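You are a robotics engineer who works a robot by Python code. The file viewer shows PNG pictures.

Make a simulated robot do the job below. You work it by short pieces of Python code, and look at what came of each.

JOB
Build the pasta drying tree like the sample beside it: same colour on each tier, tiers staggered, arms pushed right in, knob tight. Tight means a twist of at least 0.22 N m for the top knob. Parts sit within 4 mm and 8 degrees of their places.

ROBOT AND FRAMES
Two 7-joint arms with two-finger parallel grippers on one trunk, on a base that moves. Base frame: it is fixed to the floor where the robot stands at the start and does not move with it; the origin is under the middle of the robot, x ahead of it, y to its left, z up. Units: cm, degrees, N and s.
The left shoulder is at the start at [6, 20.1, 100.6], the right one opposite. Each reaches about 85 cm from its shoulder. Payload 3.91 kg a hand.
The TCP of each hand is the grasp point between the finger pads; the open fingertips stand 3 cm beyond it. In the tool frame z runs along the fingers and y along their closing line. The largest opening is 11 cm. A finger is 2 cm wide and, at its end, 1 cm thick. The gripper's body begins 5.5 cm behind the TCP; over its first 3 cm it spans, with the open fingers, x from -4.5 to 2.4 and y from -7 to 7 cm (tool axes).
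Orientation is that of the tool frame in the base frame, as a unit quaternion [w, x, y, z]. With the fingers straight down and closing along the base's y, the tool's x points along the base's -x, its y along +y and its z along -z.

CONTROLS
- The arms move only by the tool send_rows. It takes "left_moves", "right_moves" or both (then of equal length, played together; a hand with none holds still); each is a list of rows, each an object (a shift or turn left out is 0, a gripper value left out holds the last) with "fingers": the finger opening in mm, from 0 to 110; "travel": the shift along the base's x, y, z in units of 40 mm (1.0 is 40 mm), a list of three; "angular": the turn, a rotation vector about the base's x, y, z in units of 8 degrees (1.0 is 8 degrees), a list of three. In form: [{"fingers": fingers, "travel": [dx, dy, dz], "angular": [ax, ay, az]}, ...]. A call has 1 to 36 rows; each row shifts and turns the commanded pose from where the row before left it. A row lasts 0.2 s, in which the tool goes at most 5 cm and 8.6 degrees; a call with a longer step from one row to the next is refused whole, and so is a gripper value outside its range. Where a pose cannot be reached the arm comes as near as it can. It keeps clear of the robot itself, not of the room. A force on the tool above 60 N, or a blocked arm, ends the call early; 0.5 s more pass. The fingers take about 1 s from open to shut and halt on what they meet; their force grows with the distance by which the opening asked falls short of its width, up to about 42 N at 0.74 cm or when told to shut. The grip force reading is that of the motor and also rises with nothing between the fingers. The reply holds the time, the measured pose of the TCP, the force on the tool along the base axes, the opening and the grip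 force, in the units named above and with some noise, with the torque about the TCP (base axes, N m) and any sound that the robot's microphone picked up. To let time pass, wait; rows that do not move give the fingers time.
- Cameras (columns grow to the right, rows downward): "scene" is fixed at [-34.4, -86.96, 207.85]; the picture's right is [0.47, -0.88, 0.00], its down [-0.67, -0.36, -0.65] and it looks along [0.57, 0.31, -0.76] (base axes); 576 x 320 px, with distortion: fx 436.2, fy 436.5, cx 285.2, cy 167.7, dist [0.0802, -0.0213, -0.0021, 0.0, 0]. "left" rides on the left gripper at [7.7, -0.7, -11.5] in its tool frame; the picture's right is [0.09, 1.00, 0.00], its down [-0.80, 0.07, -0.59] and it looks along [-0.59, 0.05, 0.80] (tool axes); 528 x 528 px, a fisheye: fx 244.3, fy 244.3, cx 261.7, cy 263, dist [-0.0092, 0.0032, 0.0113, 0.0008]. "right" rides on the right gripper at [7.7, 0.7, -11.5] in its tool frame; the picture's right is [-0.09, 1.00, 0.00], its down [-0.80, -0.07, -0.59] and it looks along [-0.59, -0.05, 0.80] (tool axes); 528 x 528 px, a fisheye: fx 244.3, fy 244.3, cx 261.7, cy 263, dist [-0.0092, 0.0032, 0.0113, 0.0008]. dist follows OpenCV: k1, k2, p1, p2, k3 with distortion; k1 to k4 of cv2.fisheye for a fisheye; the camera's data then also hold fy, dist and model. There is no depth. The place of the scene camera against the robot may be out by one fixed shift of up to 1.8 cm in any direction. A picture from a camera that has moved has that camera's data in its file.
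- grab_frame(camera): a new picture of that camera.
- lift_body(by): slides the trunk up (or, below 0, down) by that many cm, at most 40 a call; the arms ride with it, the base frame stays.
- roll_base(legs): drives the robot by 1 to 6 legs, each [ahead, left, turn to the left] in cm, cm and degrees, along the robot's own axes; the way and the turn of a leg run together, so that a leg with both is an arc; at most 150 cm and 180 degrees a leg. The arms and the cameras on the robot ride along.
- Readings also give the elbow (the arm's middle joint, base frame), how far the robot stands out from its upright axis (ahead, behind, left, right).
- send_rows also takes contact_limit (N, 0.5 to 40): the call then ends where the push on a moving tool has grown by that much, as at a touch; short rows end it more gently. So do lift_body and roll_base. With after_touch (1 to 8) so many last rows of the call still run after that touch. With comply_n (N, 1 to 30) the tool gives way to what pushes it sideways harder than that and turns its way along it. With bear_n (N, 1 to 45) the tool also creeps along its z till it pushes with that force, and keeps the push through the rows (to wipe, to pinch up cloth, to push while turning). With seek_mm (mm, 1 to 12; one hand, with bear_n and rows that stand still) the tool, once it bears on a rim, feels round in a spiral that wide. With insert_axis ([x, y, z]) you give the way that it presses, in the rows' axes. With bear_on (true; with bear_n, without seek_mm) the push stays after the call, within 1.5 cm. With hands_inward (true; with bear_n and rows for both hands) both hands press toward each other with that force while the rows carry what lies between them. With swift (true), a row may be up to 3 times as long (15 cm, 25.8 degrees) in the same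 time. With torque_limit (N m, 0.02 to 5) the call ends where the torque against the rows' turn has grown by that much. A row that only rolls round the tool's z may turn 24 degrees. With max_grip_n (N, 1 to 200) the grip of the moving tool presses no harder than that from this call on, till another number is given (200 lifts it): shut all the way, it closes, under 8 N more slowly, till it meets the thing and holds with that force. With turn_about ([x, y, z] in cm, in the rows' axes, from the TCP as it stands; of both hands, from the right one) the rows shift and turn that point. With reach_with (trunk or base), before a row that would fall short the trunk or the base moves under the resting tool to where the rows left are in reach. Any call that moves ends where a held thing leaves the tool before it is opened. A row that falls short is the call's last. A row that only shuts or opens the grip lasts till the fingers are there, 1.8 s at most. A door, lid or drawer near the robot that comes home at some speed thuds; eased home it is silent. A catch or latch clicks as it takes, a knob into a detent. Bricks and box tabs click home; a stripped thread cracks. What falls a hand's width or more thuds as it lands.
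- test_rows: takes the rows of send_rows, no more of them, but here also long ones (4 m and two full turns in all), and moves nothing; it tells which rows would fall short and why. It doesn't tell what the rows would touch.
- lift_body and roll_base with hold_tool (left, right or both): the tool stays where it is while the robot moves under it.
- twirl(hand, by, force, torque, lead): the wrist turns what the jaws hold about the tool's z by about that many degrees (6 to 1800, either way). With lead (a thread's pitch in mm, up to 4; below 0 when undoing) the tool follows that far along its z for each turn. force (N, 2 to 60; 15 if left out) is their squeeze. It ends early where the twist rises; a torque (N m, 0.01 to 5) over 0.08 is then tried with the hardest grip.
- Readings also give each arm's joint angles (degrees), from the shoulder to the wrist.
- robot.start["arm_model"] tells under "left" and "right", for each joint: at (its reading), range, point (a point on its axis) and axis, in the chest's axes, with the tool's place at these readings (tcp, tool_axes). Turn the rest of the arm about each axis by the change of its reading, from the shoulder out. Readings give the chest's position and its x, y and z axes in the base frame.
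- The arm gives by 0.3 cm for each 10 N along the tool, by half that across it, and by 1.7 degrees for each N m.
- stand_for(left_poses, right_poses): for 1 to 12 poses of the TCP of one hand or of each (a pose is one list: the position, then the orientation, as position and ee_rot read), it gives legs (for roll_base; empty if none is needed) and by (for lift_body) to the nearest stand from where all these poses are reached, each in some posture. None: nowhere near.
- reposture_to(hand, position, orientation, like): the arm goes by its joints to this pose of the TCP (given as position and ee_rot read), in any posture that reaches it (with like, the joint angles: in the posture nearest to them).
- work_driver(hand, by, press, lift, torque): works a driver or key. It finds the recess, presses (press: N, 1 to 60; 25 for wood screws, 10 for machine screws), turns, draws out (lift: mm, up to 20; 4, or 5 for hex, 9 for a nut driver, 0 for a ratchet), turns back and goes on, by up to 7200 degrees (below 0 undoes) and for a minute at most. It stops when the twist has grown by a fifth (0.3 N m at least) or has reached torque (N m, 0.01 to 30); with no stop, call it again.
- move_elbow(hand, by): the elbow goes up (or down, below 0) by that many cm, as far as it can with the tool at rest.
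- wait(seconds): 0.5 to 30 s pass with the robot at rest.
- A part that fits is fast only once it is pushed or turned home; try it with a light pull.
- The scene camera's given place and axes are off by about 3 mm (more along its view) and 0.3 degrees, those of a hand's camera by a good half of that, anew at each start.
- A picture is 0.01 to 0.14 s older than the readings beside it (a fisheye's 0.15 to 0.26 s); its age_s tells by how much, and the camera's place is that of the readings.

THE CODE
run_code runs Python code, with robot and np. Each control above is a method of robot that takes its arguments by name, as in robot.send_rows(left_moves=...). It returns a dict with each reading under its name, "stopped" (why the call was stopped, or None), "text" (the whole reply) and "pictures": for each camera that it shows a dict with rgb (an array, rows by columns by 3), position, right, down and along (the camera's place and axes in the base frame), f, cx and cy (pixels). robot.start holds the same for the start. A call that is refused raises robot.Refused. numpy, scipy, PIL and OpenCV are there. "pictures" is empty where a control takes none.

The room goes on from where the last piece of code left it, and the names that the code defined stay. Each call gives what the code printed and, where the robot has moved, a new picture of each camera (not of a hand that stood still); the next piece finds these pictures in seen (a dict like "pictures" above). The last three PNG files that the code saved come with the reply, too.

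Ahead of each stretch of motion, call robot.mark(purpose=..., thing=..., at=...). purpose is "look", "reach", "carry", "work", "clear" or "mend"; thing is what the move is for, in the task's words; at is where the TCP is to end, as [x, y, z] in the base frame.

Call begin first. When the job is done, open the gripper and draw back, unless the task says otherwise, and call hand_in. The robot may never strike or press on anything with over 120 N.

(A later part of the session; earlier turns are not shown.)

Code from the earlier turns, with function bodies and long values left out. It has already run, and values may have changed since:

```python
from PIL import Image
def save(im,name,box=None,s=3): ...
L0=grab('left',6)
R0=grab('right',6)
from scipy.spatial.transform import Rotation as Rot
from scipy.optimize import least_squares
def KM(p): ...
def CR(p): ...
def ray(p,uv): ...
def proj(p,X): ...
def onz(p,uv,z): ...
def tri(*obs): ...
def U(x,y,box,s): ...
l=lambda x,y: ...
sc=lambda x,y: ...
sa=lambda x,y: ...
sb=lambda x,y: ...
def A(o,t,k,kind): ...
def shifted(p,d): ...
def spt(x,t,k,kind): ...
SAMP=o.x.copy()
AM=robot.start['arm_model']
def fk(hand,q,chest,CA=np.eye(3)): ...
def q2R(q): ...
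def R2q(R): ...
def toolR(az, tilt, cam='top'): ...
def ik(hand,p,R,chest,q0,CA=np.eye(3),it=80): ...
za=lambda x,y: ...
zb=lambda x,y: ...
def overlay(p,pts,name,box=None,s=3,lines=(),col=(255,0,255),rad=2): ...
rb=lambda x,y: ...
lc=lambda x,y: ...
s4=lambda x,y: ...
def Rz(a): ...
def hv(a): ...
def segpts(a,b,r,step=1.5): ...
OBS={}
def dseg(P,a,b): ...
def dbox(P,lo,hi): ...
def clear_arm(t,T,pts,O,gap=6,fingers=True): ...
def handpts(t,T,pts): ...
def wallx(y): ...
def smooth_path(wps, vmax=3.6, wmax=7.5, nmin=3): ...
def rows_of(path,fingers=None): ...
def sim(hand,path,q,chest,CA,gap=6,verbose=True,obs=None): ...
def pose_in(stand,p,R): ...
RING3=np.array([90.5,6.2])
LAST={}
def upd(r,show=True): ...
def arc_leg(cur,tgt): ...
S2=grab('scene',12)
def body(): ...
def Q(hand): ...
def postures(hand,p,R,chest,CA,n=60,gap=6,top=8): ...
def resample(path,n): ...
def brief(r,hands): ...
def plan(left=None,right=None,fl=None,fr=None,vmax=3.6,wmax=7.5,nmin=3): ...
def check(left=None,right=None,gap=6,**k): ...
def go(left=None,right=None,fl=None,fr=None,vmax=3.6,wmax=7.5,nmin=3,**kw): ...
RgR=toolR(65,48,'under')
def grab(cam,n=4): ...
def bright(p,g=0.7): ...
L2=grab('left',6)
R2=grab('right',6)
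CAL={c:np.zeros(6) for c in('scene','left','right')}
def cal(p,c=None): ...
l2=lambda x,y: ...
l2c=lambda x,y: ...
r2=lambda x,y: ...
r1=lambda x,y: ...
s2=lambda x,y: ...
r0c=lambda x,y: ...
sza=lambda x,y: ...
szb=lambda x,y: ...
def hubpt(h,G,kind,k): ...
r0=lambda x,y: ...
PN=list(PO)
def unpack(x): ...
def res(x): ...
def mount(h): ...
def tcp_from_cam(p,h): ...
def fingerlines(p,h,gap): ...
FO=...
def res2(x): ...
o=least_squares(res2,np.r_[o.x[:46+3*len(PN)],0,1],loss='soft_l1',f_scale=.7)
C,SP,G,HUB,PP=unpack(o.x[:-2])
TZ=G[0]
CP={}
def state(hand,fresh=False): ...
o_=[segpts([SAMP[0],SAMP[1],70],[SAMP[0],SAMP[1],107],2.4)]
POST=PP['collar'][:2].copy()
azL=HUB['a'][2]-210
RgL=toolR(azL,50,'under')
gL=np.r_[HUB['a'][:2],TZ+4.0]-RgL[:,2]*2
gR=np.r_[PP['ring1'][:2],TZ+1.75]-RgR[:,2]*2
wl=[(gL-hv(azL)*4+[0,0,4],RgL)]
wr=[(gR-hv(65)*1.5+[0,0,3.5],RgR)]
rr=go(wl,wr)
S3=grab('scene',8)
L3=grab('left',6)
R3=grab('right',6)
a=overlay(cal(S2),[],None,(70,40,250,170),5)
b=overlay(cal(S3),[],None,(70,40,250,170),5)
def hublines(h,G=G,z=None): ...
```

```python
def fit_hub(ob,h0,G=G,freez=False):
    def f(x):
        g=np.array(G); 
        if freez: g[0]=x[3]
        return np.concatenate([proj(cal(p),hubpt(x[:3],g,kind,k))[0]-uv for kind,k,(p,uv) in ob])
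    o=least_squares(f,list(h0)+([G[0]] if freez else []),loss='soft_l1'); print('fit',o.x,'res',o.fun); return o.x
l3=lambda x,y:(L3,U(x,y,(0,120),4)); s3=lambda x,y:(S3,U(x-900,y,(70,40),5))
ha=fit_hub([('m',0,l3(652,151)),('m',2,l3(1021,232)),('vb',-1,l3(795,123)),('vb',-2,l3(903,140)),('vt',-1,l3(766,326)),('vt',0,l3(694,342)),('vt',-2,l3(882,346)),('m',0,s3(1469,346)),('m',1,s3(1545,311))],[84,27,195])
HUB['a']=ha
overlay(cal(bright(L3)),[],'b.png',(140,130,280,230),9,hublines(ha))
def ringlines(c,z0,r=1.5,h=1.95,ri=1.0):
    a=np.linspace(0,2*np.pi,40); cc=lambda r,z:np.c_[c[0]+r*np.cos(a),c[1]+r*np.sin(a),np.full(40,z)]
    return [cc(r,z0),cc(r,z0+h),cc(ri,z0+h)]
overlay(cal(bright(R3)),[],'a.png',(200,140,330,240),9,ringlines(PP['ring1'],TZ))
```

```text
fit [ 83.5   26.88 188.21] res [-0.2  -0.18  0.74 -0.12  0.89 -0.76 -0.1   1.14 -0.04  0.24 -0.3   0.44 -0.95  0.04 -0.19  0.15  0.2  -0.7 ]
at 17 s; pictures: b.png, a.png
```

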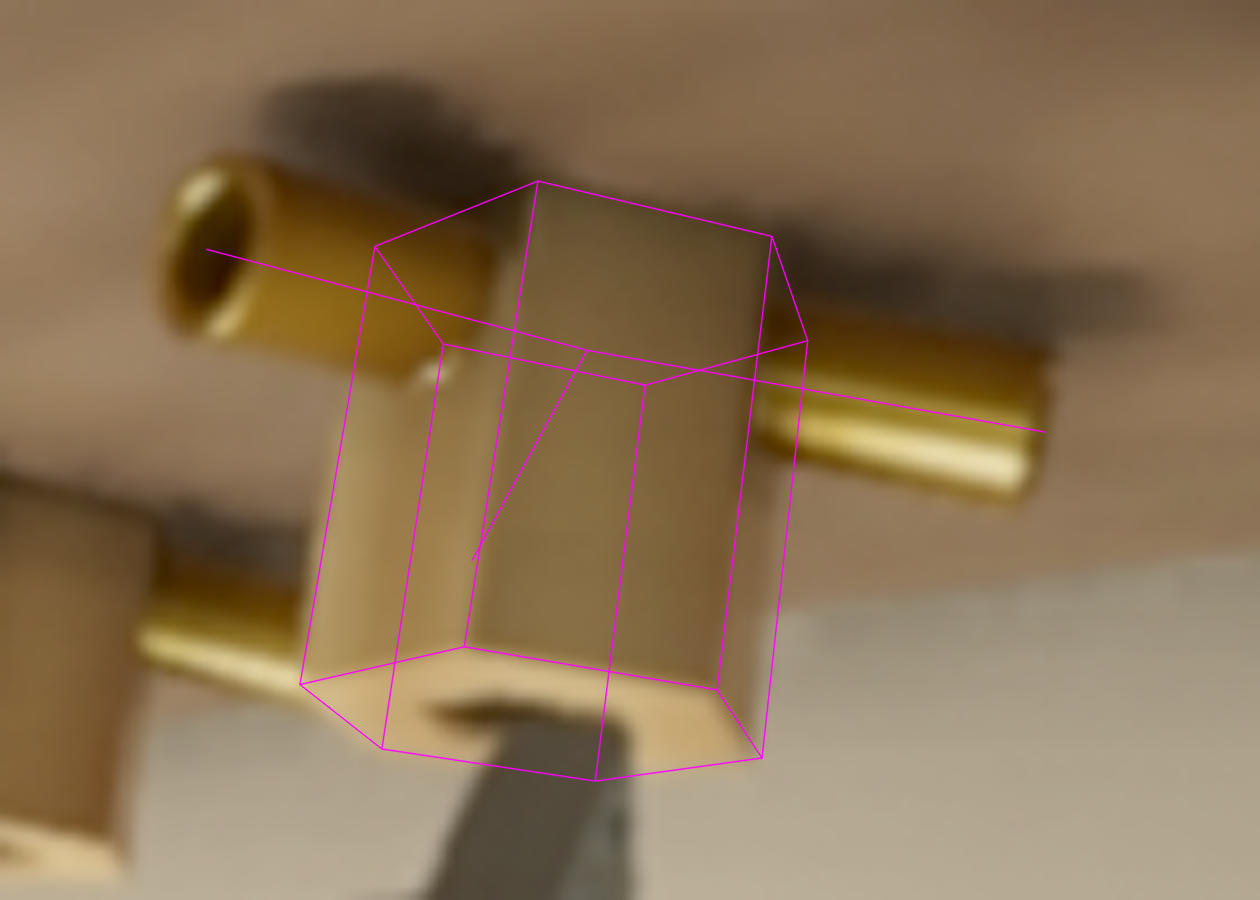

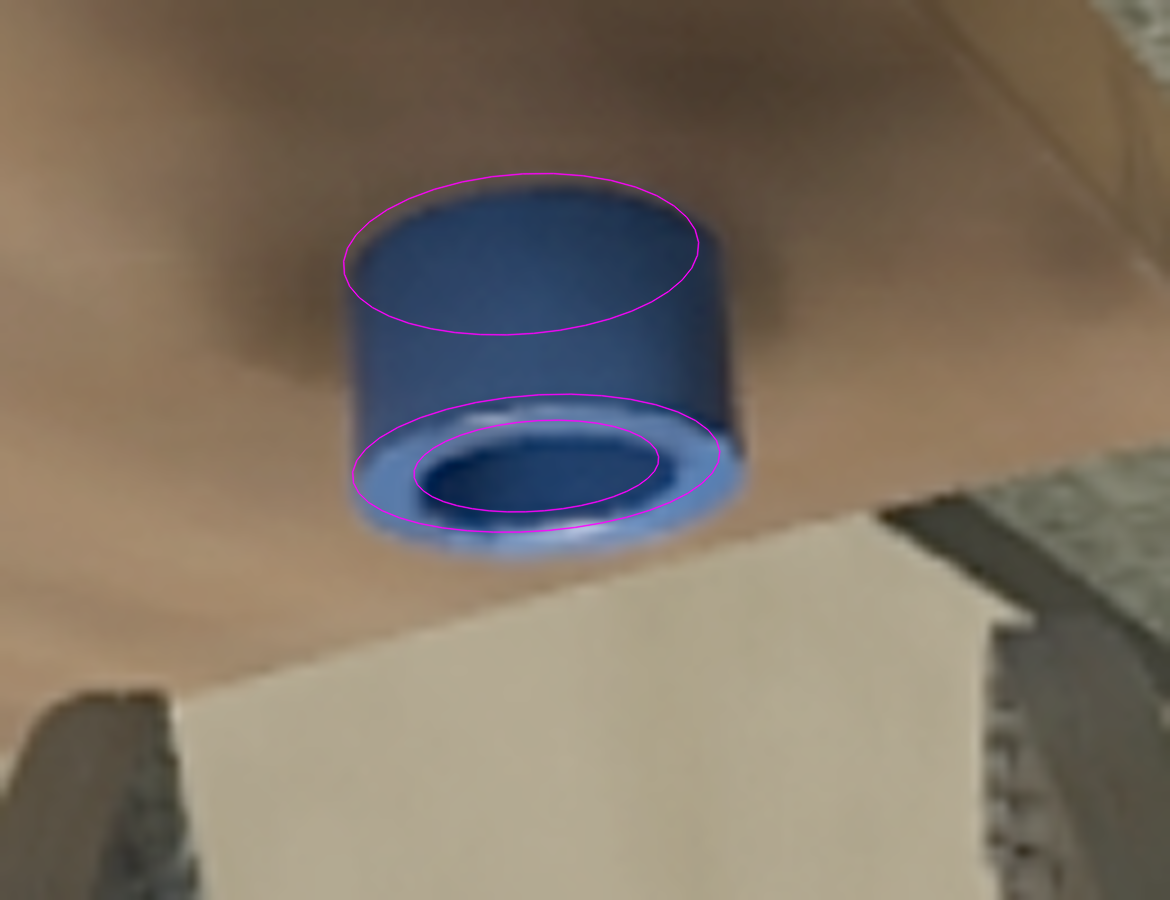

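```python
chest,CA=body()
for az in(-30,-38,-44):
  for tilt in(50,58):
    for dz in(0,-10):
        Rg=toolR(az,tilt,'under'); g=np.r_[HUB['a'][:2],TZ+4.0]-Rg[:,2]*2
        q=Q('left')
        for s in np.linspace(0,1,6): q,e=ik('left',*state('left'),chest+[0,0,dz*s],q,CA)
        path=smooth_path([state('left'),(g-hv(az)*3+[0,0,2],Rg),(g,Rg)])
        print(az,tilt,dz,end=' '); sim('left',path,q,chest+[0,0,dz],CA,obs={'s':OBS['sample']})
```

```text
-30 50 0 left 5 rows ikerr 0.0 {'s': (-0.9, 'fore', 3), 'table': (3.7, '', 5), 'wall': (9.2, '', 5)} q [  8.  84.  -4.  32.  -4.  13. -16.] elbow [ 43.6   47.59 102.56]
-30 50 -10 left 5 rows ikerr 0.0 {'s': (-0.2, 'fore', 3), 'table': (3.7, '', 5), 'wall': (9.2, '', 5)} q [  3.  72.  -8.  39.  -3.  18. -13.] elbow [42.44 47.93 99.93]
-30 58 0 left 5 rows ikerr 0.0 {'s': (0.8, 'fore', 1), 'table': (1.5, '', 5), 'wall': (10.2, '', 5)} q [ 12.  83.   4.  39.  -9.  -0. -19.] elbow [ 44.15  49.64 102.41]
-30 58 -10 left 5 rows ikerr 0.0 {'s': (1.1, 'fore', 0), 'table': (1.5, '', 5), 'wall': (10.1, '', 5)} q [  6.  70.  -2.  47.  -4.   4. -16.] elbow [ 42.77  49.62 100.34]
-38 50 0 left 5 rows ikerr 0.0 {'s': (0.6, 'fore', 2), 'table': (3.7, '', 5), 'wall': (8.2, '', 5)} q [ 14.  85.  14.  28. -11.  19. -31.] elbow [ 44.41  50.66 100.52]
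-38 50 -10 left 5 rows ikerr 0.0 {'s': (0.9, 'fore', 2), 'table': (3.7, '', 5), 'wall': (8.2, '', 5)} q [ 10.  73.   6.  35.  -6.  23. -27.] elbow [43.59 50.88 98.32]
-38 58 0 left 5 rows ikerr 0.0 {'s': (0.9, 'fore', 0), 'table': (1.5, '', 5), 'wall': (9.0, '', 5)} q [ 20.  85.  28.  35. -20.   8. -35.] elbow [44.86 53.93 99.24]
-38 58 -10 left 5 rows ikerr 0.0 {'s': (1.1, 'fore', 0), 'table': (1.5, '', 5), 'wall': (9.0, '', 5)} q [ 15.  71.  16.  44. -10.  10. -32.] elbow [44.11 53.84 97.94]
-44 50 0 left 6 rows ikerr 0.0 {'s': (0.9, 'fore', 0), 'table': (3.7, '', 6), 'wall': (7.4, '', 6)} q [ 17.  88.  25.  22. -14.  26. -43.] elbow [44.5  51.57 98.48]
-44 50 -10 left 6 rows ikerr 0.0 {'s': (1.1, 'fore', 0), 'table': (3.7, '', 6), 'wall': (7.4, '', 6)} q [ 13.  75.  15.  31.  -7.  29. -37.] elbow [44.16 52.2  96.63]
-44 58 0 left 6 rows ikerr 0.0 {'s': (0.9, 'fore', 0), 'table': (1.5, '', 6), 'wall': (8.2, '', 6)} q [ 24.  89.  41.  30. -23.  16. -49.] elbow [44.76 55.16 96.79]
-44 58 -10 left 6 rows ikerr 0.0 {'s': (1.1, 'fore', 0), 'table': (1.5, '', 6), 'wall': (8.2, '', 6)} q [ 19.  74.  27.  40. -11.  17. -43.] elbow [44.64 55.63 95.81]
at 17 s; pictures: none, as the robot has not moved
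```

```python
def safe(left=None,right=None,gap=6,need=0.5,**k):
    paths,a=plan(left,right,**k); chest,CA=body(); ok=True
    for h,p in paths.items():
        q=Q(h); worst={}; emax=0; mg=999; rg=np.array(AM[h]['range'])
        for i,(pp,R) in enumerate(p):
            q,e=ik(h,pp,R,chest,q,CA); emax=max(emax,e); mg=min(mg,np.minimum(q-rg[:,0],rg[:,1]-q).min())
            t,T,pts,ax=fk(h,q,chest,CA)
            cs={n:clear_arm(t,T,pts,O,gap) for n,O in OBS.items()}
            H=handpts(t,T,pts); cs['table']=(round(float((H[:,2]-H[:,3]).min()-TZ),1),''); cs['wall']=(round(float((wallx(H[:,1])-H[:,0]-H[:,3]).min()),1),'')
            for n,c in cs.items():
                if n not in worst or c[0]<worst[n][0]: worst[n]=c+(i,)
        print(h,len(p)-1,'rows ikerr %.1f margin %.0f'%(emax,mg),{n:c for n,c in worst.items() if c[0]<15},'q',np.round(q),'el',np.round(pts[3]))
        ok&=min(c[0] for c in worst.values())>=need
    tx=robot.test_rows(**a)['text']
    if tx!='every row is in reach': print(tx); ok=False
    return ok
azL=-48; RgL=toolR(azL,57,'under'); gL=np.r_[HUB['a'][:2],TZ+4.0]-RgL[:,2]*2
# ring refit from R3
r3=lambda x,y:U(x,y,(200,140),9)
c=onz(cal(R3),r3(549,480),TZ+2.0); print('ring1',c, tri((cal(R3),r3(549,480)),(cal(R2),r2(420,492)[1])))
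RING1=(c[:2]+PP['ring1'][:2])/2; gR=np.r_[RING1,TZ+1.75]-RgR[:,2]*2
wl=[(gL-hv(azL)*3.5+[0,0,2.5],RgL)]; wr=[(gR,RgR)]
safe(wl+[(gL,RgL)],wr)
if safe(wl,wr):
    robot.mark(purpose='reach',thing='hub and spacer ring',at=gL.round(1).tolist())
    rr=go(wl,wr,fl=72,vmax=2)
```

```text
ring1 [27.1  36.54 71.82] (array([26.77, 35.8 , 72.13]), [0.05, 0.05])
left 7 rows ikerr 0.0 margin 23 {'sample': (0.9, 'fore', 0), 'table': (1.7, '', 7), 'wall': (7.6, '', 7)} q [ 23.  91.  45.  25. -22.  23. -56.] el [45. 55. 96.]
right 7 rows ikerr 0.0 margin 22 {'sample': (12.8, 'body', 7), 'table': (2.0, '', 7)} q [  27.   82.   40.  125.   42.  -19. -147.] el [ 13.  -6. 100.]
left 5 rows ikerr 0.0 margin 38 {'sample': (0.9, 'fore', 0), 'table': (4.2, '', 5), 'wall': (9.7, '', 5)} q [ 30.  80.  41.  45. -23.  16. -50.] el [ 45.  60. 100.]
right 5 rows ikerr 0.0 margin 22 {'sample': (12.8, 'body', 5), 'table': (2.0, '', 5)} q [  27.   82.   40.  125.   42.  -19. -147.] el [ 13.  -6. 100.]
t18.8 l p[80.01 30.61 77.44] F[ 0.4  0.7 -0.7] T[ 0.01  0.03 -0.01] gap 7.23 gf 0 q[ 30  80  41  45 -22  15 -50] el[ 45  60 101] | r p[26.74 35.07 72.75] F[-0.4 -0.2  0.1] T[ 0.   -0.02  0.01] gap 5.96 gf 0 q[  26   82   40  124   43  -19 -148] el[ 14  -6 100] |  chest z 100.5
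   > left joints allow a turn about the tool's z of: [140.0, -270.0]
   > right joints allow a turn about the tool's z of: [360.0, -190.0]
   err left [ 0.06 -0.05  0.08] [-0.25 -0.26  0.19]
   err right [ 0.11  0.06 -0.21] [-0.27 -0.13  0.21]
at 19 s; pictures: scene, right, left
```

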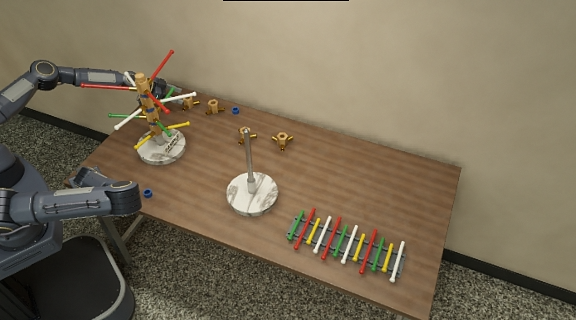

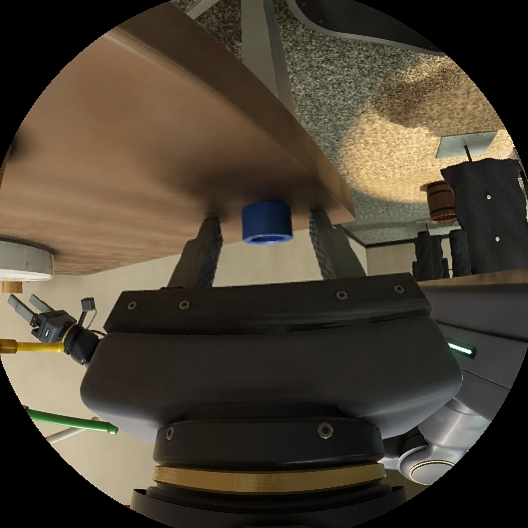

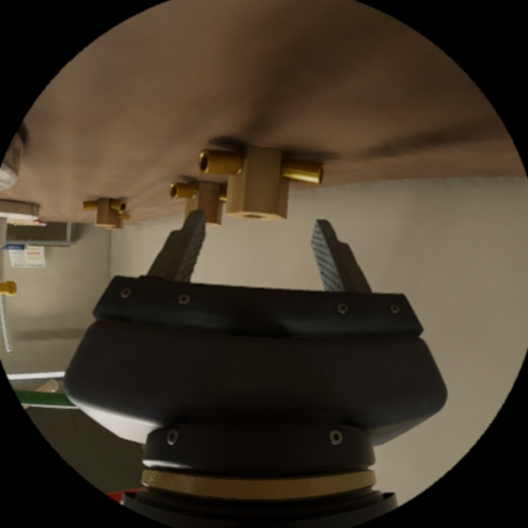

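```python
L4=grab('left',5); R4=grab('right',5)
overlay(cal(bright(L4)),[],'b.png',(185,130,335,230),9,hublines(HUB['a']))
overlay(cal(bright(R4)),[],'a.png',(200,180,330,270),9,ringlines(RING1,TZ,1.6,2.0,1.05))
print(state('right')[0],state('left')[0],gR)
```

```text
[26.59 35.16 72.69] [80.1  30.67 77.49] [26.48 35.1  72.91]
at 19 s; pictures: b.png, a.png
```

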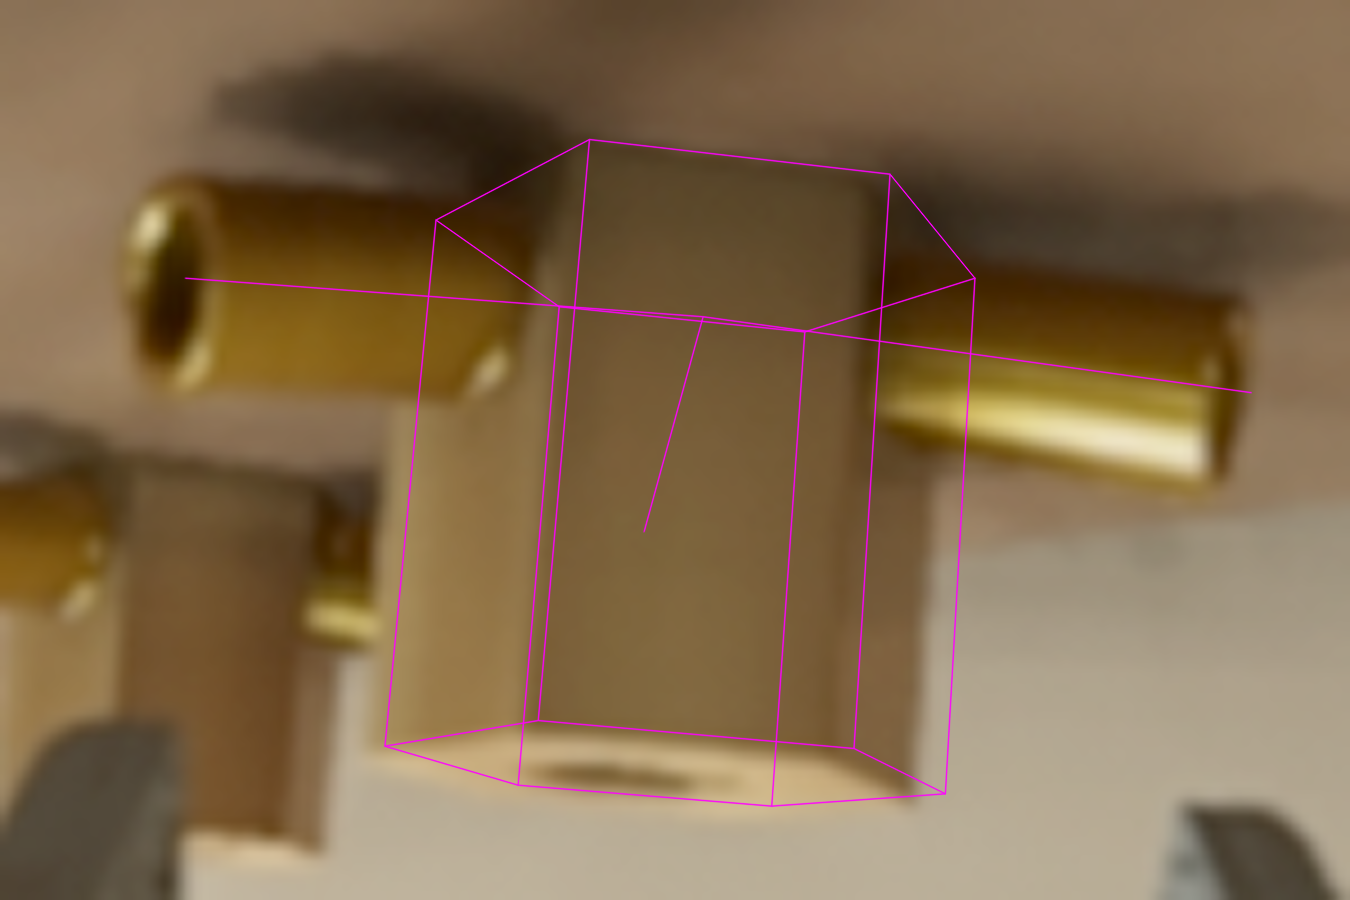

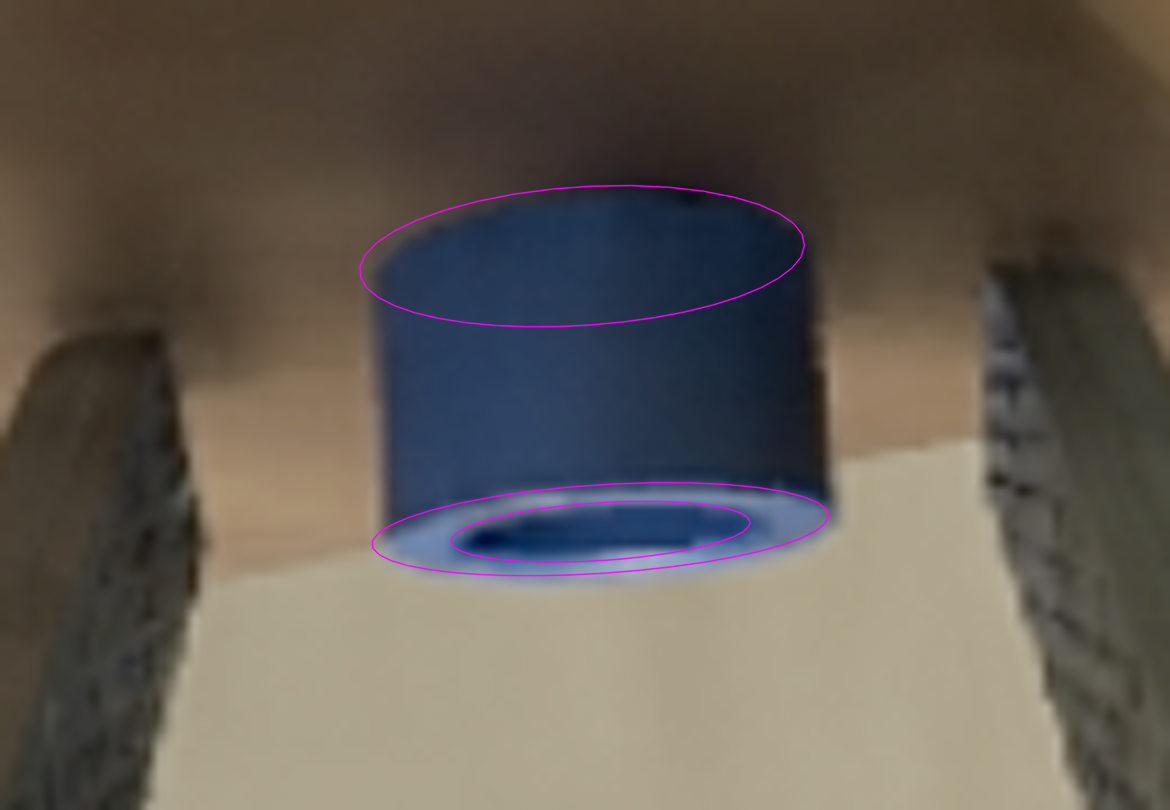

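```python
l4=lambda x,y:(L4,U(x,y,(185,130),9)); l3b=lambda x,y:(L3,U(x,y,(140,130),9))
ob=[('m',0,l4(170,285)),('m',2,l4(1232,390)),('vb',-1,l4(570,148)),('vb',-2,l4(872,182)),('vt',-1,l4(523,728)),('vt',0,l4(370,755)),('vt',-2,l4(828,755)),('vt',-3,l4(915,800)),('top',0,l4(635,778)),
('m',0,l3b(212,250)),('m',2,l3b(1037,428)),('vb',-1,l3b(535,183)),('vb',-2,l3b(770,237)),('vt',-1,l3b(470,648)),('vt',0,l3b(298,683)),('vt',-2,l3b(715,690)),('vt',-3,l3b(757,760)),('m',0,s3(1469,346)),('m',1,s3(1545,311))]
def f(x): return np.concatenate([proj(cal(p),hubpt(x[:3],x[3:8],kind,k))[0]-uv for kind,k,(p,uv) in ob])
o=least_squares(f,np.r_[HUB['a'],G],loss='soft_l1'); print(o.x,o.fun)
HUB['a']=o.x[:3]; GA=o.x[3:8]
azL=-50; RgL=toolR(azL,57,'under'); gL=np.r_[HUB['a'][:2],TZ+4.0]-RgL[:,2]*2
wl=[(gL,RgL)]
if safe(wl,need=0.3):
    rr=go(wl,vmax=2)
    robot.mark(purpose='reach',thing='hub and spacer ring',at=gL.round(1).tolist())
    rr=upd(robot.send_rows(left_moves=[dict(fingers=0)],right_moves=[dict(fingers=0)],max_grip_n=25),False); brief(rr,['left','right'])
```

```text
[ 82.97  27.23 187.74  70.14   4.71   4.07   0.65   4.8 ] [ 0.23 -0.4  -0.07  0.64  0.48 -0.03 -0.07  0.02 -0.06  0.26  0.04 -0.06  0.71  0.32  1.1   0.15  1.79 -0.23 -0.56 -0.53 -0.29  0.06 -0.11 -0.08
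 -0.68  0.05 -1.06 -0.18 -0.08  0.01 -0.69 -0.08 -0.57 -0.41 -1.48 -0.07 -1.56 -0.55]
left 4 rows ikerr 0.0 margin 25 {'sample': (5.5, 'body', 0), 'table': (1.7, '', 4), 'wall': (7.8, '', 4)} q [ 25.  90.  47.  27. -22.  25. -58.] el [45. 56. 96.]
t20.0 l p[81.7  28.48 74.98] F[-0.3  0.   0.1] T[ 0.05 -0.02  0.02] gap 7.23 gf 0 q[ 25  89  46  28 -22  24 -57] el[44 56 96] |  chest z 100.5
   > left joints allow a turn about the tool's z of: [120.0, -250.0]
   err left [-0.08 -0.05  0.21] [0.05 0.12 0.25]
t21.5 l p[81.87 28.54 75.07] F[-0.3 -0.9  0.4] T[-0.04 -0.01 -0.02] gap 4.80 gf 22 q[ 25  89  46  28 -22  24 -58] el[45 56 96] | r p[26.69 35.06 72.83] F[ 0.6 -0.8 -0.2] T[0.01 0.01 0.01] gap 3.11 gf 23 q[  26   82   40  125   43  -19 -148] el[ 13  -6 100] |  chest z 100.5
   > left_mean force: [-0.09, -0.25, 0.15]
   > right_mean force: [-0.12, -0.21, -0.06]
   > left joints allow a turn about the tool's z of: [120.0, -250.0]
   > right joints allow a turn about the tool's z of: [360.0, -190.0]
at 22 s; pictures: scene, right, left
```

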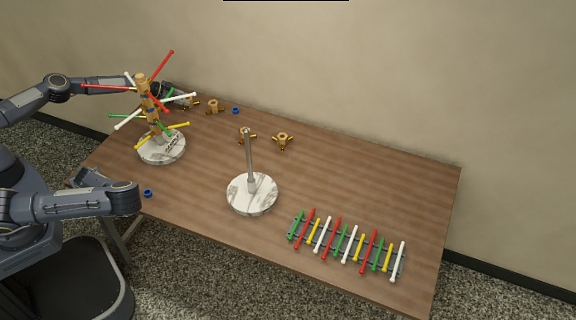

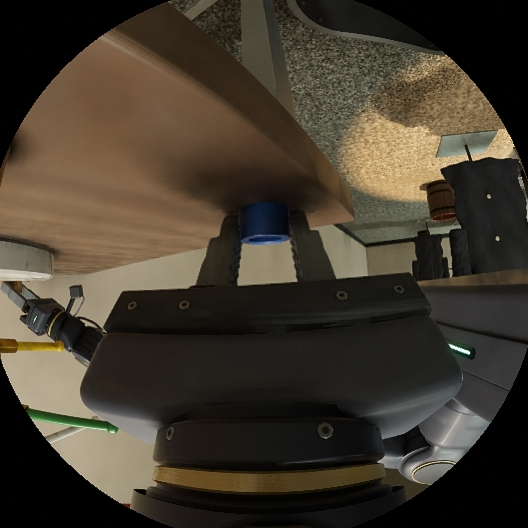

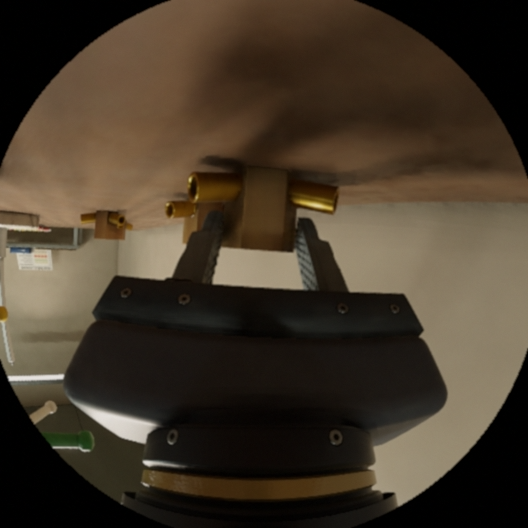

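```python
L5=grab('left',5); R5=grab('right',5)
G=np.array([TZ,4.9,4.2,0.7,5.0])
def hublines(h,G_=None,z=None):
    g=np.array(G if G_ is None else G_)
    if z is not None: g[0]=z
    L=[np.array([hubpt(h,g,'vt',k) for k in range(7)]),np.array([hubpt(h,g,'vb',k) for k in range(7)])]
    L+=[np.array([hubpt(h,g,'vt',k),hubpt(h,g,'vb',k)]) for k in range(6)]
    for k in range(3):
        m=hubpt(h,g,'m',k); e1=hv(h[2]+120*k+90); ax=m-[h[0],h[1],g[0]+g[3]]; e2=np.cross(ax/np.linalg.norm(ax),e1); a=np.linspace(0,2*np.pi,25)[:,None]
        L+=[m+rad*(np.cos(a)*e1+np.sin(a)*e2) for rad in(0.6,0.85)]
    return L
def f(x): return np.concatenate([proj(cal(p),hubpt(x[:3],[x[3],x[4],4.2,x[5],x[6]],kind,k))[0]-uv for kind,k,(p,uv) in ob])
o=least_squares(f,np.r_[HUB['a'],TZ,4.9,.7,5],loss='soft_l1'); print(o.x,o.fun)
overlay(cal(bright(L5,.6)),[],'b.png',(175,150,350,270),8,hublines(o.x[:3],[o.x[3],o.x[4],4.2,o.x[5],o.x[6]]))
overlay(cal(bright(R5,.6)),[],'a.png',(210,180,320,270),9,ringlines(RING1,TZ,1.6,2.0,1.05))
```

```text
[ 83.15  27.07 187.82  70.06   4.75   0.64   4.86] [ 0.46 -0.51  0.08  0.49  0.35 -0.15  0.51 -0.02 -0.19  0.04 -0.35 -0.2   1.33  0.16  1.87  0.11  1.99 -0.33 -0.9  -0.37 -0.42  0.17 -0.53 -0.04
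 -0.5   0.2  -1.51 -0.1  -0.85  0.2  -0.5   0.1  -0.25 -0.1  -0.97  0.04 -0.9  -0.54]
at 22 s; pictures: b.png, a.png
```

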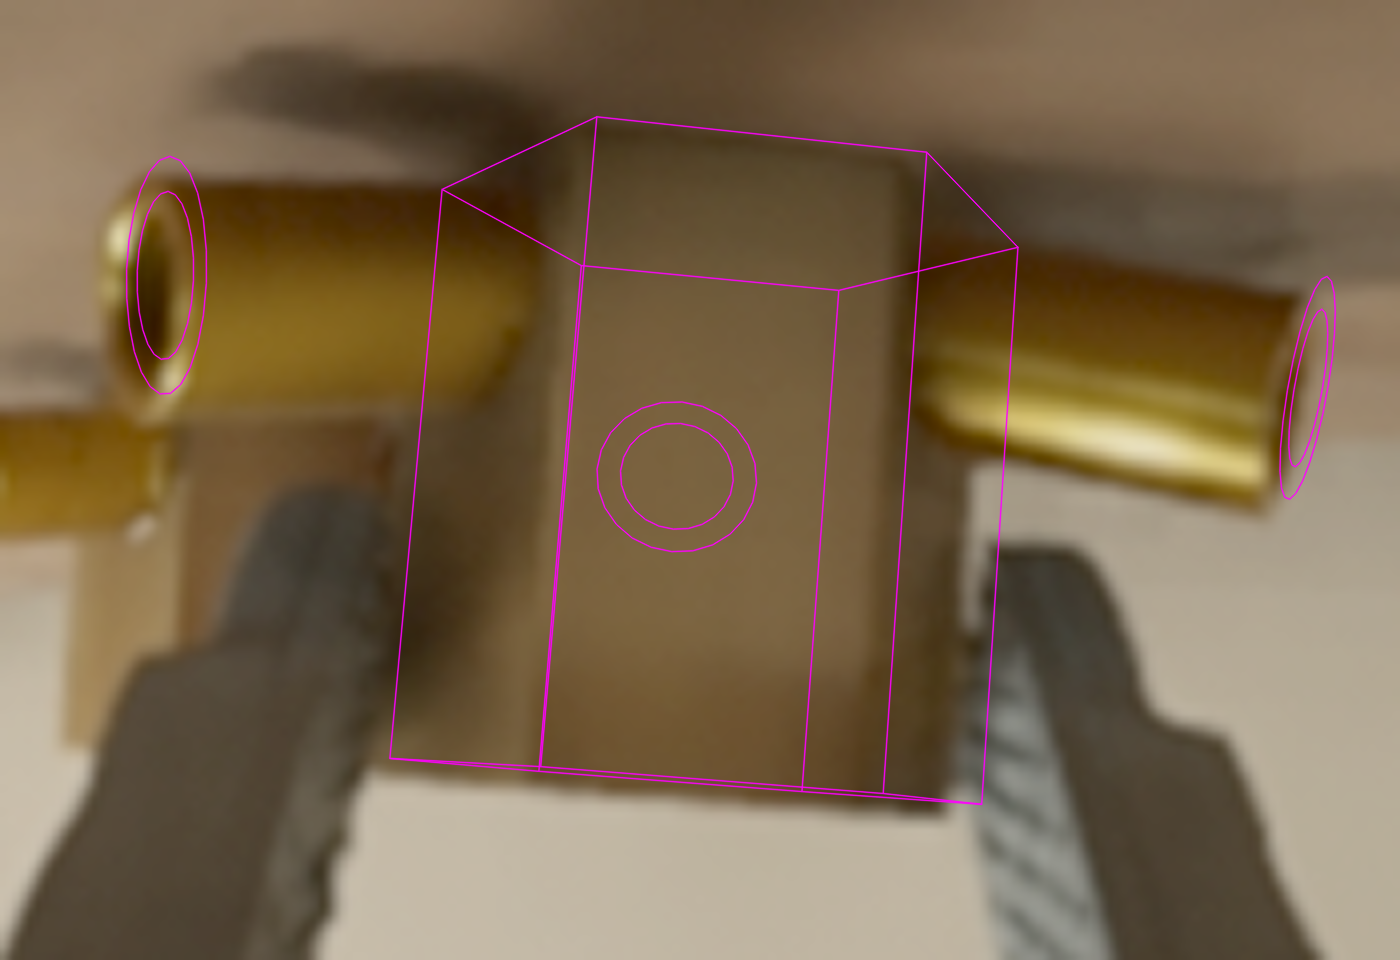

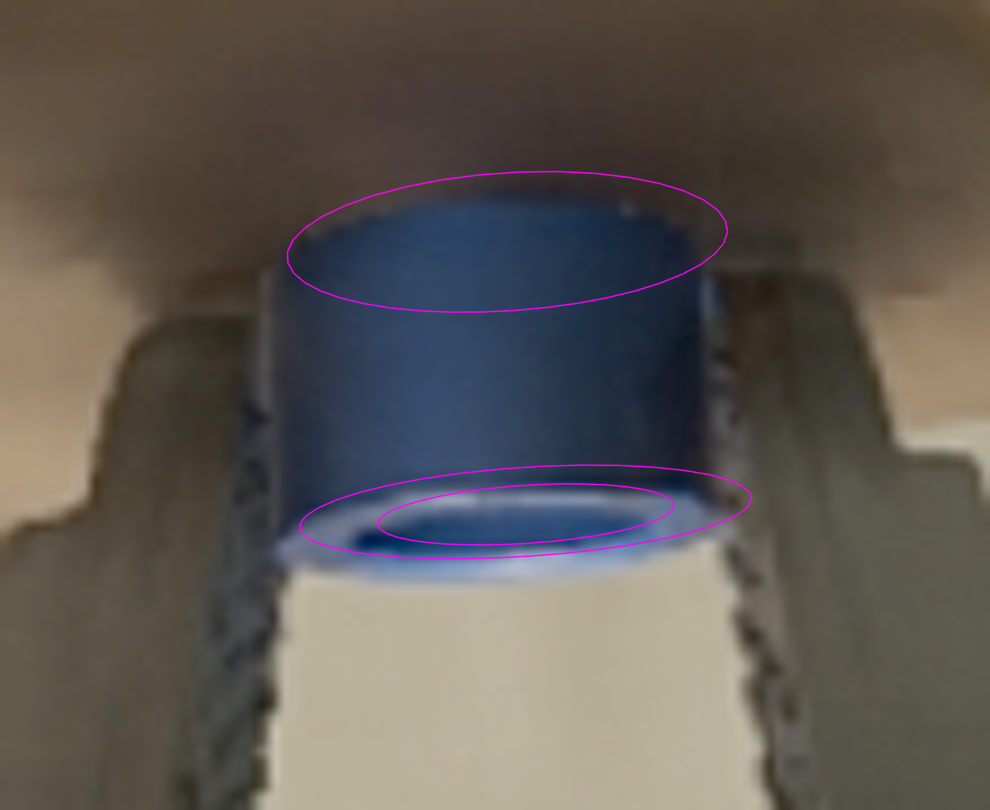

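```python
print(tcp_from_cam(L5,'left')[0],tcp_from_cam(R5,'right')[0],gL)
for i in range(3):
    rr=upd(robot.send_rows(left_moves=[dict()],right_moves=[dict()]),False)
    for h in('left','right'):
        t,R=state(h); print(h,t,np.array(rr[h+'_position']),np.degrees(Rot.from_matrix(R@q2R(rr[h+'_ee_rot']).T).as_rotvec()),fk(h,Q(h),*body())[0],rr[h+'_joint angles'],rr['chest position'])
```

```text
[81.78 28.44 75.12] [26.64 34.98 72.83] [81.9  28.52 74.91]
left [81.78 28.45 75.12] [81.87 28.55 75.07] [-0.04  0.22 -0.19] [81.72 28.58 75.04] [25.1, 89.0, 46.2, 27.9, -21.7, 24.2, -58.1] [-3.0, 41.73, 100.5]
right [26.63 35.   72.83] [26.68 35.07 72.83] [ 0.05 -0.03 -0.09] [26.74 35.16 72.84] [26.0, 81.9, 39.9, 124.6, 43.2, -19.0, -148.0] [-3.0, 41.73, 100.5]
left [81.77 28.45 75.12] [81.87 28.55 75.07] [-0.04  0.22 -0.19] [81.72 28.58 75.04] [25.1, 89.0, 46.2, 27.9, -21.7, 24.2, -58.1] [-3.0, 41.73, 100.5]
right [26.63 35.   72.83] [26.68 35.07 72.83] [ 0.05 -0.04 -0.08] [26.74 35.16 72.84] [26.0, 81.9, 39.9, 124.6, 43.2, -19.0, -148.0] [-3.0, 41.73, 100.5]
left [81.77 28.45 75.12] [81.87 28.55 75.07] [-0.04  0.22 -0.19] [81.72 28.58 75.04] [25.1, 89.0, 46.2, 27.9, -21.7, 24.2, -58.1] [-3.0, 41.73, 100.5]
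right [26.63 35.   72.83] [26.68 35.07 72.83] [ 0.05 -0.04 -0.08] [26.74 35.16 72.84] [26.0, 81.9, 39.9, 124.6, 43.2, -19.0, -148.0] [-3.0, 41.73, 100.5]
at 22 s; pictures: scene
```

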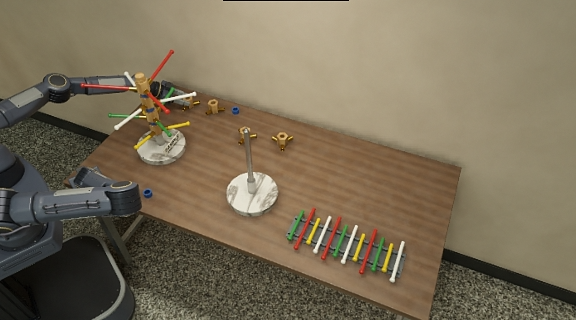

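```python
EST={}
def meas(h):
    t,R=tcp_from_cam(robot.grab_frame(camera=h)['pictures'][h],h); t2=np.array(LAST[h+'_position']); R2_=q2R(LAST[h+'_ee_rot'])
    return (t+t2)/2,Rot.from_rotvec(Rot.from_matrix(R2_@R.T).as_rotvec()/2).as_matrix()@R
def est_update(h,pred=None,sp=9.,sr=9.):
    t,R=meas(h)
    if pred is None or h not in EST: EST[h]=[t,R,0.06**2,0.1**2]; return np.zeros(3),np.zeros(3)
    vp=EST[h][2]+sp**2; vr=EST[h][3]+sr**2; dp=t-pred[0]; dr=Rot.from_matrix(R@pred[1].T).as_rotvec()
    if np.linalg.norm(dp)>0.35: vp=9
    if np.degrees(np.linalg.norm(dr))>0.7: vr=9
    kp=vp/(vp+0.06**2); kr=vr/(vr+0.1**2)
    EST[h]=[pred[0]+kp*dp,Rot.from_rotvec(kr*dr).as_matrix()@pred[1],vp*(1-kp),vr*(1-kr)]
    return dp,np.degrees(dr)
def state(h): return EST[h][0].copy(),EST[h][1].copy()
def setpose(p,t,R):
    m,M=mount(p['cam']); p['position']=t+R@m; p['right'],p['down'],p['along']=(R@M).T; p['tcp']=t; p['R']=R; return p
def grab(cam,n=4):
    fr=[robot.grab_frame(camera=cam)['pictures'][cam] for _ in range(n)]
    p=dict(fr[-1]); p['rgb']=np.mean([f['rgb'].astype(float) for f in fr],0).round().astype(np.uint8); p['cam']=cam
    if cam!='scene': setpose(p,*state(cam))
    return p
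def go(left=None,right=None,fl=None,fr=None,vmax=3.6,wmax=7.5,nmin=3,**kw):
    paths,a=plan(left,right,fl,fr,vmax,wmax,nmin)
    r=robot.send_rows(**a,**kw); upd(r,False); brief(r,list(paths))
    for h,p in paths.items():
        d=np.linalg.norm(p[-1][0]-p[0][0]); an=np.degrees(Rot.from_matrix(p[-1][1]@p[0][1].T).magnitude())
        if r['stopped'] or 'bear_n' in kw or 'comply_n' in kw: est_update(h); print('   at',h,state(h)[0],'short',p[-1][0]-state(h)[0])
        else: print('   err',h,*est_update(h,p[-1],min(.15,0.015+0.004*d+0.002*an),min(.3,0.02+0.004*an+0.004*d)))
    return r
def fingers(left=None,right=None,**kw):
    a={h+'_moves':[dict(fingers=float(v))] for h,v in(('left',left),('right',right)) if v is not None}
    r=robot.send_rows(**a,**kw); upd(r,False); hs=[k.split('_')[0] for k in a]; brief(r,hs)
    for h in hs: est_update(h,state(h),0.02,0.03)
    return r
def drive(legs,**kw):
    r=robot.roll_base(legs=legs,**kw); upd(r,False); brief(r,['left','right']); print(r['robot x, y, heading'])
    for h in('left','right'): est_update(h)
    return r
for h in('left','right'): est_update(h)
EST['left'][0]=np.mean([[81.78,28.45,75.12],[81.87,28.55,75.07],[81.7,28.48,74.98],[81.81,28.46,75.12]],0)
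EST['right'][0]=np.mean([[26.63,35.0,72.83],[26.68,35.07,72.83],[26.59,35.16,72.69],[26.74,35.07,72.75]],0)
setpose(L5,*state('left')); setpose(R5,*state('right'))
def gp(xy,z,az,tilt,d=2):
    R=toolR(az,tilt,'under'); return (np.r_[xy[0],xy[1],z]-R[:,2]*d,R)
def simseq(h,segs,q,stand,cz=100.5):
    CA=Rz(stand[2]); chest=np.array([stand[0],stand[1],cz]); rg=np.array(AM[h]['range']); cur=fk(h,q,chest,CA)[:2]
    for name,w in segs:
        path=smooth_path([cur]+w); emax=0; mg=(999,0); worst={}; jump=0
        for i,(pp,R) in enumerate(path):
            q2,e=ik(h,pp,R,chest,q,CA); jump=max(jump,np.abs(q2-q).max()); q=q2; emax=max(emax,e); m=np.minimum(q-rg[:,0],rg[:,1]-q); mg=min(mg,(round(m.min()),int(m.argmin())+1))
            t,T,pts,ax=fk(h,q,chest,CA)
            for n,O in OBS.items():
                c=clear_arm(t,T,pts,O,4.5); worst[n]=min(worst.get(n,(99,'')),c)
        print('  ',name,len(path)-1,'e%.1f'%emax,'mg',mg,'jump %.0f'%jump,worst,np.round(q).astype(int)); cur=path[-1]
    return q
for stand in[(16,-33,-10),(15,-36,-15)]:
    print(stand); CA=Rz(stand[2]); chest=np.array([stand[0],stand[1],100.5])
    q,e=ik('left',*gp(POST+[-2,12],118,-85,57),chest,[40,20,20,100,0,30,-60],CA)
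    simseq('left',[('a top',[gp(POST,113,-85,57)]),('a slide',[gp(POST,84,-85,57)]),('out',[gp(POST+[0,6],86,-85,57)]),
     ('ring3',[gp([70,-8],88,0,48),gp(RING3,80,20,48),gp(RING3,71.6,20,48)]),('to post',[gp(RING3,85,20,48),gp([65,-14],110,-40,48),gp(POST,110,-100,48)]),('slide',[gp(POST,93.6,-100,48)]),
     ('hub c',[gp(POST+[2,8],95,-100,48),gp([70,-12],88,0,48),gp(HUB['c'],73.8,31,48)]),('to post',[gp(HUB['c'],90,31,48),gp([60,-22],113,10,48),gp(POST,113,5,48)]),('slide',[gp(POST,98,5,48)]),
     ],q,stand)
    q,e=ik('right',*gp(POST+[-4,-10],112,65,48),chest,[20,50,30,125,40,-10,-130],CA)
    simseq('right',[('ring top',[gp(POST,110,65,48)]),('slide',[gp(POST,86.6,65,48)]),('hub d',[gp(POST+[0,-10],88,65,48),gp([72,-34],82,58,50),gp(HUB['d'],73.8,58,50)]),('to post',[gp(HUB['d'],85,58,50),gp([60,-33],113,65,50),gp(POST,113,65,50)]),('slide',[gp(POST,91,65,50)])],q,stand)
```

```text
(16, -33, -10)
   a top 6 e0.0 mg (9, 6) jump 6 {'sample': (9.1, 'cam'), 'post': (4.9, 'fing')} [  58  -19   42  114   51   82 -104]
   a slide 11 e0.0 mg (17, 4) jump 8 {'sample': (-3.2, 'fore'), 'post': (1.0, 'fing')} [  60   36   39  134   39   25 -140]
   out 4 e0.0 mg (18, 4) jump 6 {'sample': (-4.7, 'fore'), 'post': (1.0, 'fing')} [  67   27   36  130   34   41 -139]
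   ring3 23 e0.0 mg (2, 5) jump 32 {'sample': (-4.7, 'fore'), 'post': (3.7, 'fing')} [  12   67  -33   70  162   10 -149]
   to post 25 e3.9 mg (2, 3) jump 28 {'sample': (-5.7, 'fore'), 'post': (0.7, 'fing')} [  33   88  145  108  119 -113 -170]
   slide 7 e9.0 mg (2, 2) jump 6 {'sample': (3.2, 'up'), 'post': (-0.0, 'fing')} [  45  116  141  124  105 -113 -170]
   hub c 23 e12.0 mg (2, 2) jump 16 {'sample': (-3.9, 'fore'), 'post': (-0.7, 'fing')} [ 63 100  80 106  16 -91 -98]
   to post 18 e0.0 mg (2, 6) jump 9 {'sample': (-6.2, 'up'), 'post': (1.1, 'cam')} [  29   34  117  120  105 -113  -80]
   slide 7 e0.0 mg (2, 6) jump 6 {'sample': (6.5, 'up'), 'post': (1.0, 'fing')} [  21   40   93  142   94 -100  -56]
   ring top 5 e0.0 mg (36, 4) jump 7 {'sample': (25.5, 'fing'), 'post': (2.2, 'fing')} [-24  12  24 109   9  33 -37]
   slide 9 e0.0 mg (24, 4) jump 7 {'sample': (25.1, 'fing'), 'post': (1.0, 'fing')} [ -8  44  29 128   7 -11 -58]
   hub d 16 e0.0 mg (20, 4) jump 10 {'sample': (29.3, 'body'), 'post': (0.7, 'fing')} [ -8  87  26  54  -5  18 -62]
   to post 19 e0.0 mg (31, 2) jump 6 {'sample': (26.2, 'fing'), 'post': (4.4, 'fing')} [-13  11  37 106   6  35 -33]
   slide 9 e0.0 mg (24, 4) jump 6 {'sample': (25.1, 'fing'), 'post': (1.0, 'fing')} [ -8  36  31 128   0  -6 -47]
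(15, -36, -15)
   a top 6 e0.0 mg (3, 6) jump 6 {'sample': (9.1, 'cam'), 'post': (4.9, 'fing')} [  64  -21   33  113   50   90 -109]
   a slide 11 e0.0 mg (19, 4) jump 8 {'sample': (-0.7, 'fore'), 'post': (1.0, 'fing')} [  66   30   32  133   41   36 -147]
   out 4 e0.0 mg (19, 4) jump 6 {'sample': (-3.4, 'fore'), 'post': (1.0, 'fing')} [  72   22   28  128   35   51 -145]
   ring3 23 e0.0 mg (2, 7) jump 33 {'sample': (-3.5, 'fore'), 'post': (3.7, 'fing')} [  25   63  -25   68  158    9 -154]
   to post 25 e5.8 mg (2, 3) jump 26 {'sample': (-6.1, 'fore'), 'post': (-0.1, 'fing')} [  45   85  145  108  125 -113 -170]
   slide 7 e10.2 mg (2, 3) jump 6 {'sample': (3.0, 'up'), 'post': (-0.4, 'fing')} [  54  114  145  123  112 -113 -170]
   hub c 23 e13.5 mg (2, 3) jump 16 {'sample': (-2.8, 'fore'), 'post': (-0.9, 'fing')} [  73   97   82  107   17  -87 -100]
   to post 18 e0.0 mg (2, 6) jump 8 {'sample': (-5.9, 'up'), 'post': (1.1, 'cam')} [  50   33  132  124  107 -113  -84]
   slide 7 e0.0 mg (2, 6) jump 6 {'sample': (6.8, 'up'), 'post': (1.0, 'fing')} [ 45  34 108 147  97 -95 -61]
   ring top 5 e0.0 mg (40, 4) jump 6 {'sample': (25.5, 'fing'), 'post': (2.2, 'fing')} [-40  19  13 103  12  33 -39]
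   slide 9 e0.0 mg (32, 4) jump 6 {'sample': (25.1, 'fing'), 'post': (1.0, 'fing')} [-18  49  27 120  13  -9 -62]
   hub d 16 e0.0 mg (23, 2) jump 11 {'sample': (29.3, 'body'), 'post': (0.7, 'fing')} [-20  95  22  39   4  25 -65]
   to post 19 e0.0 mg (23, 2) jump 7 {'sample': (26.2, 'fing'), 'post': (4.4, 'fing')} [-32  19  24 100   6  35 -33]
   slide 9 e0.0 mg (32, 4) jump 6 {'sample': (25.1, 'fing'), 'post': (1.0, 'fing')} [-19  42  28 120   5  -4 -50]
at 22 s; pictures: none, as the robot has not moved
```

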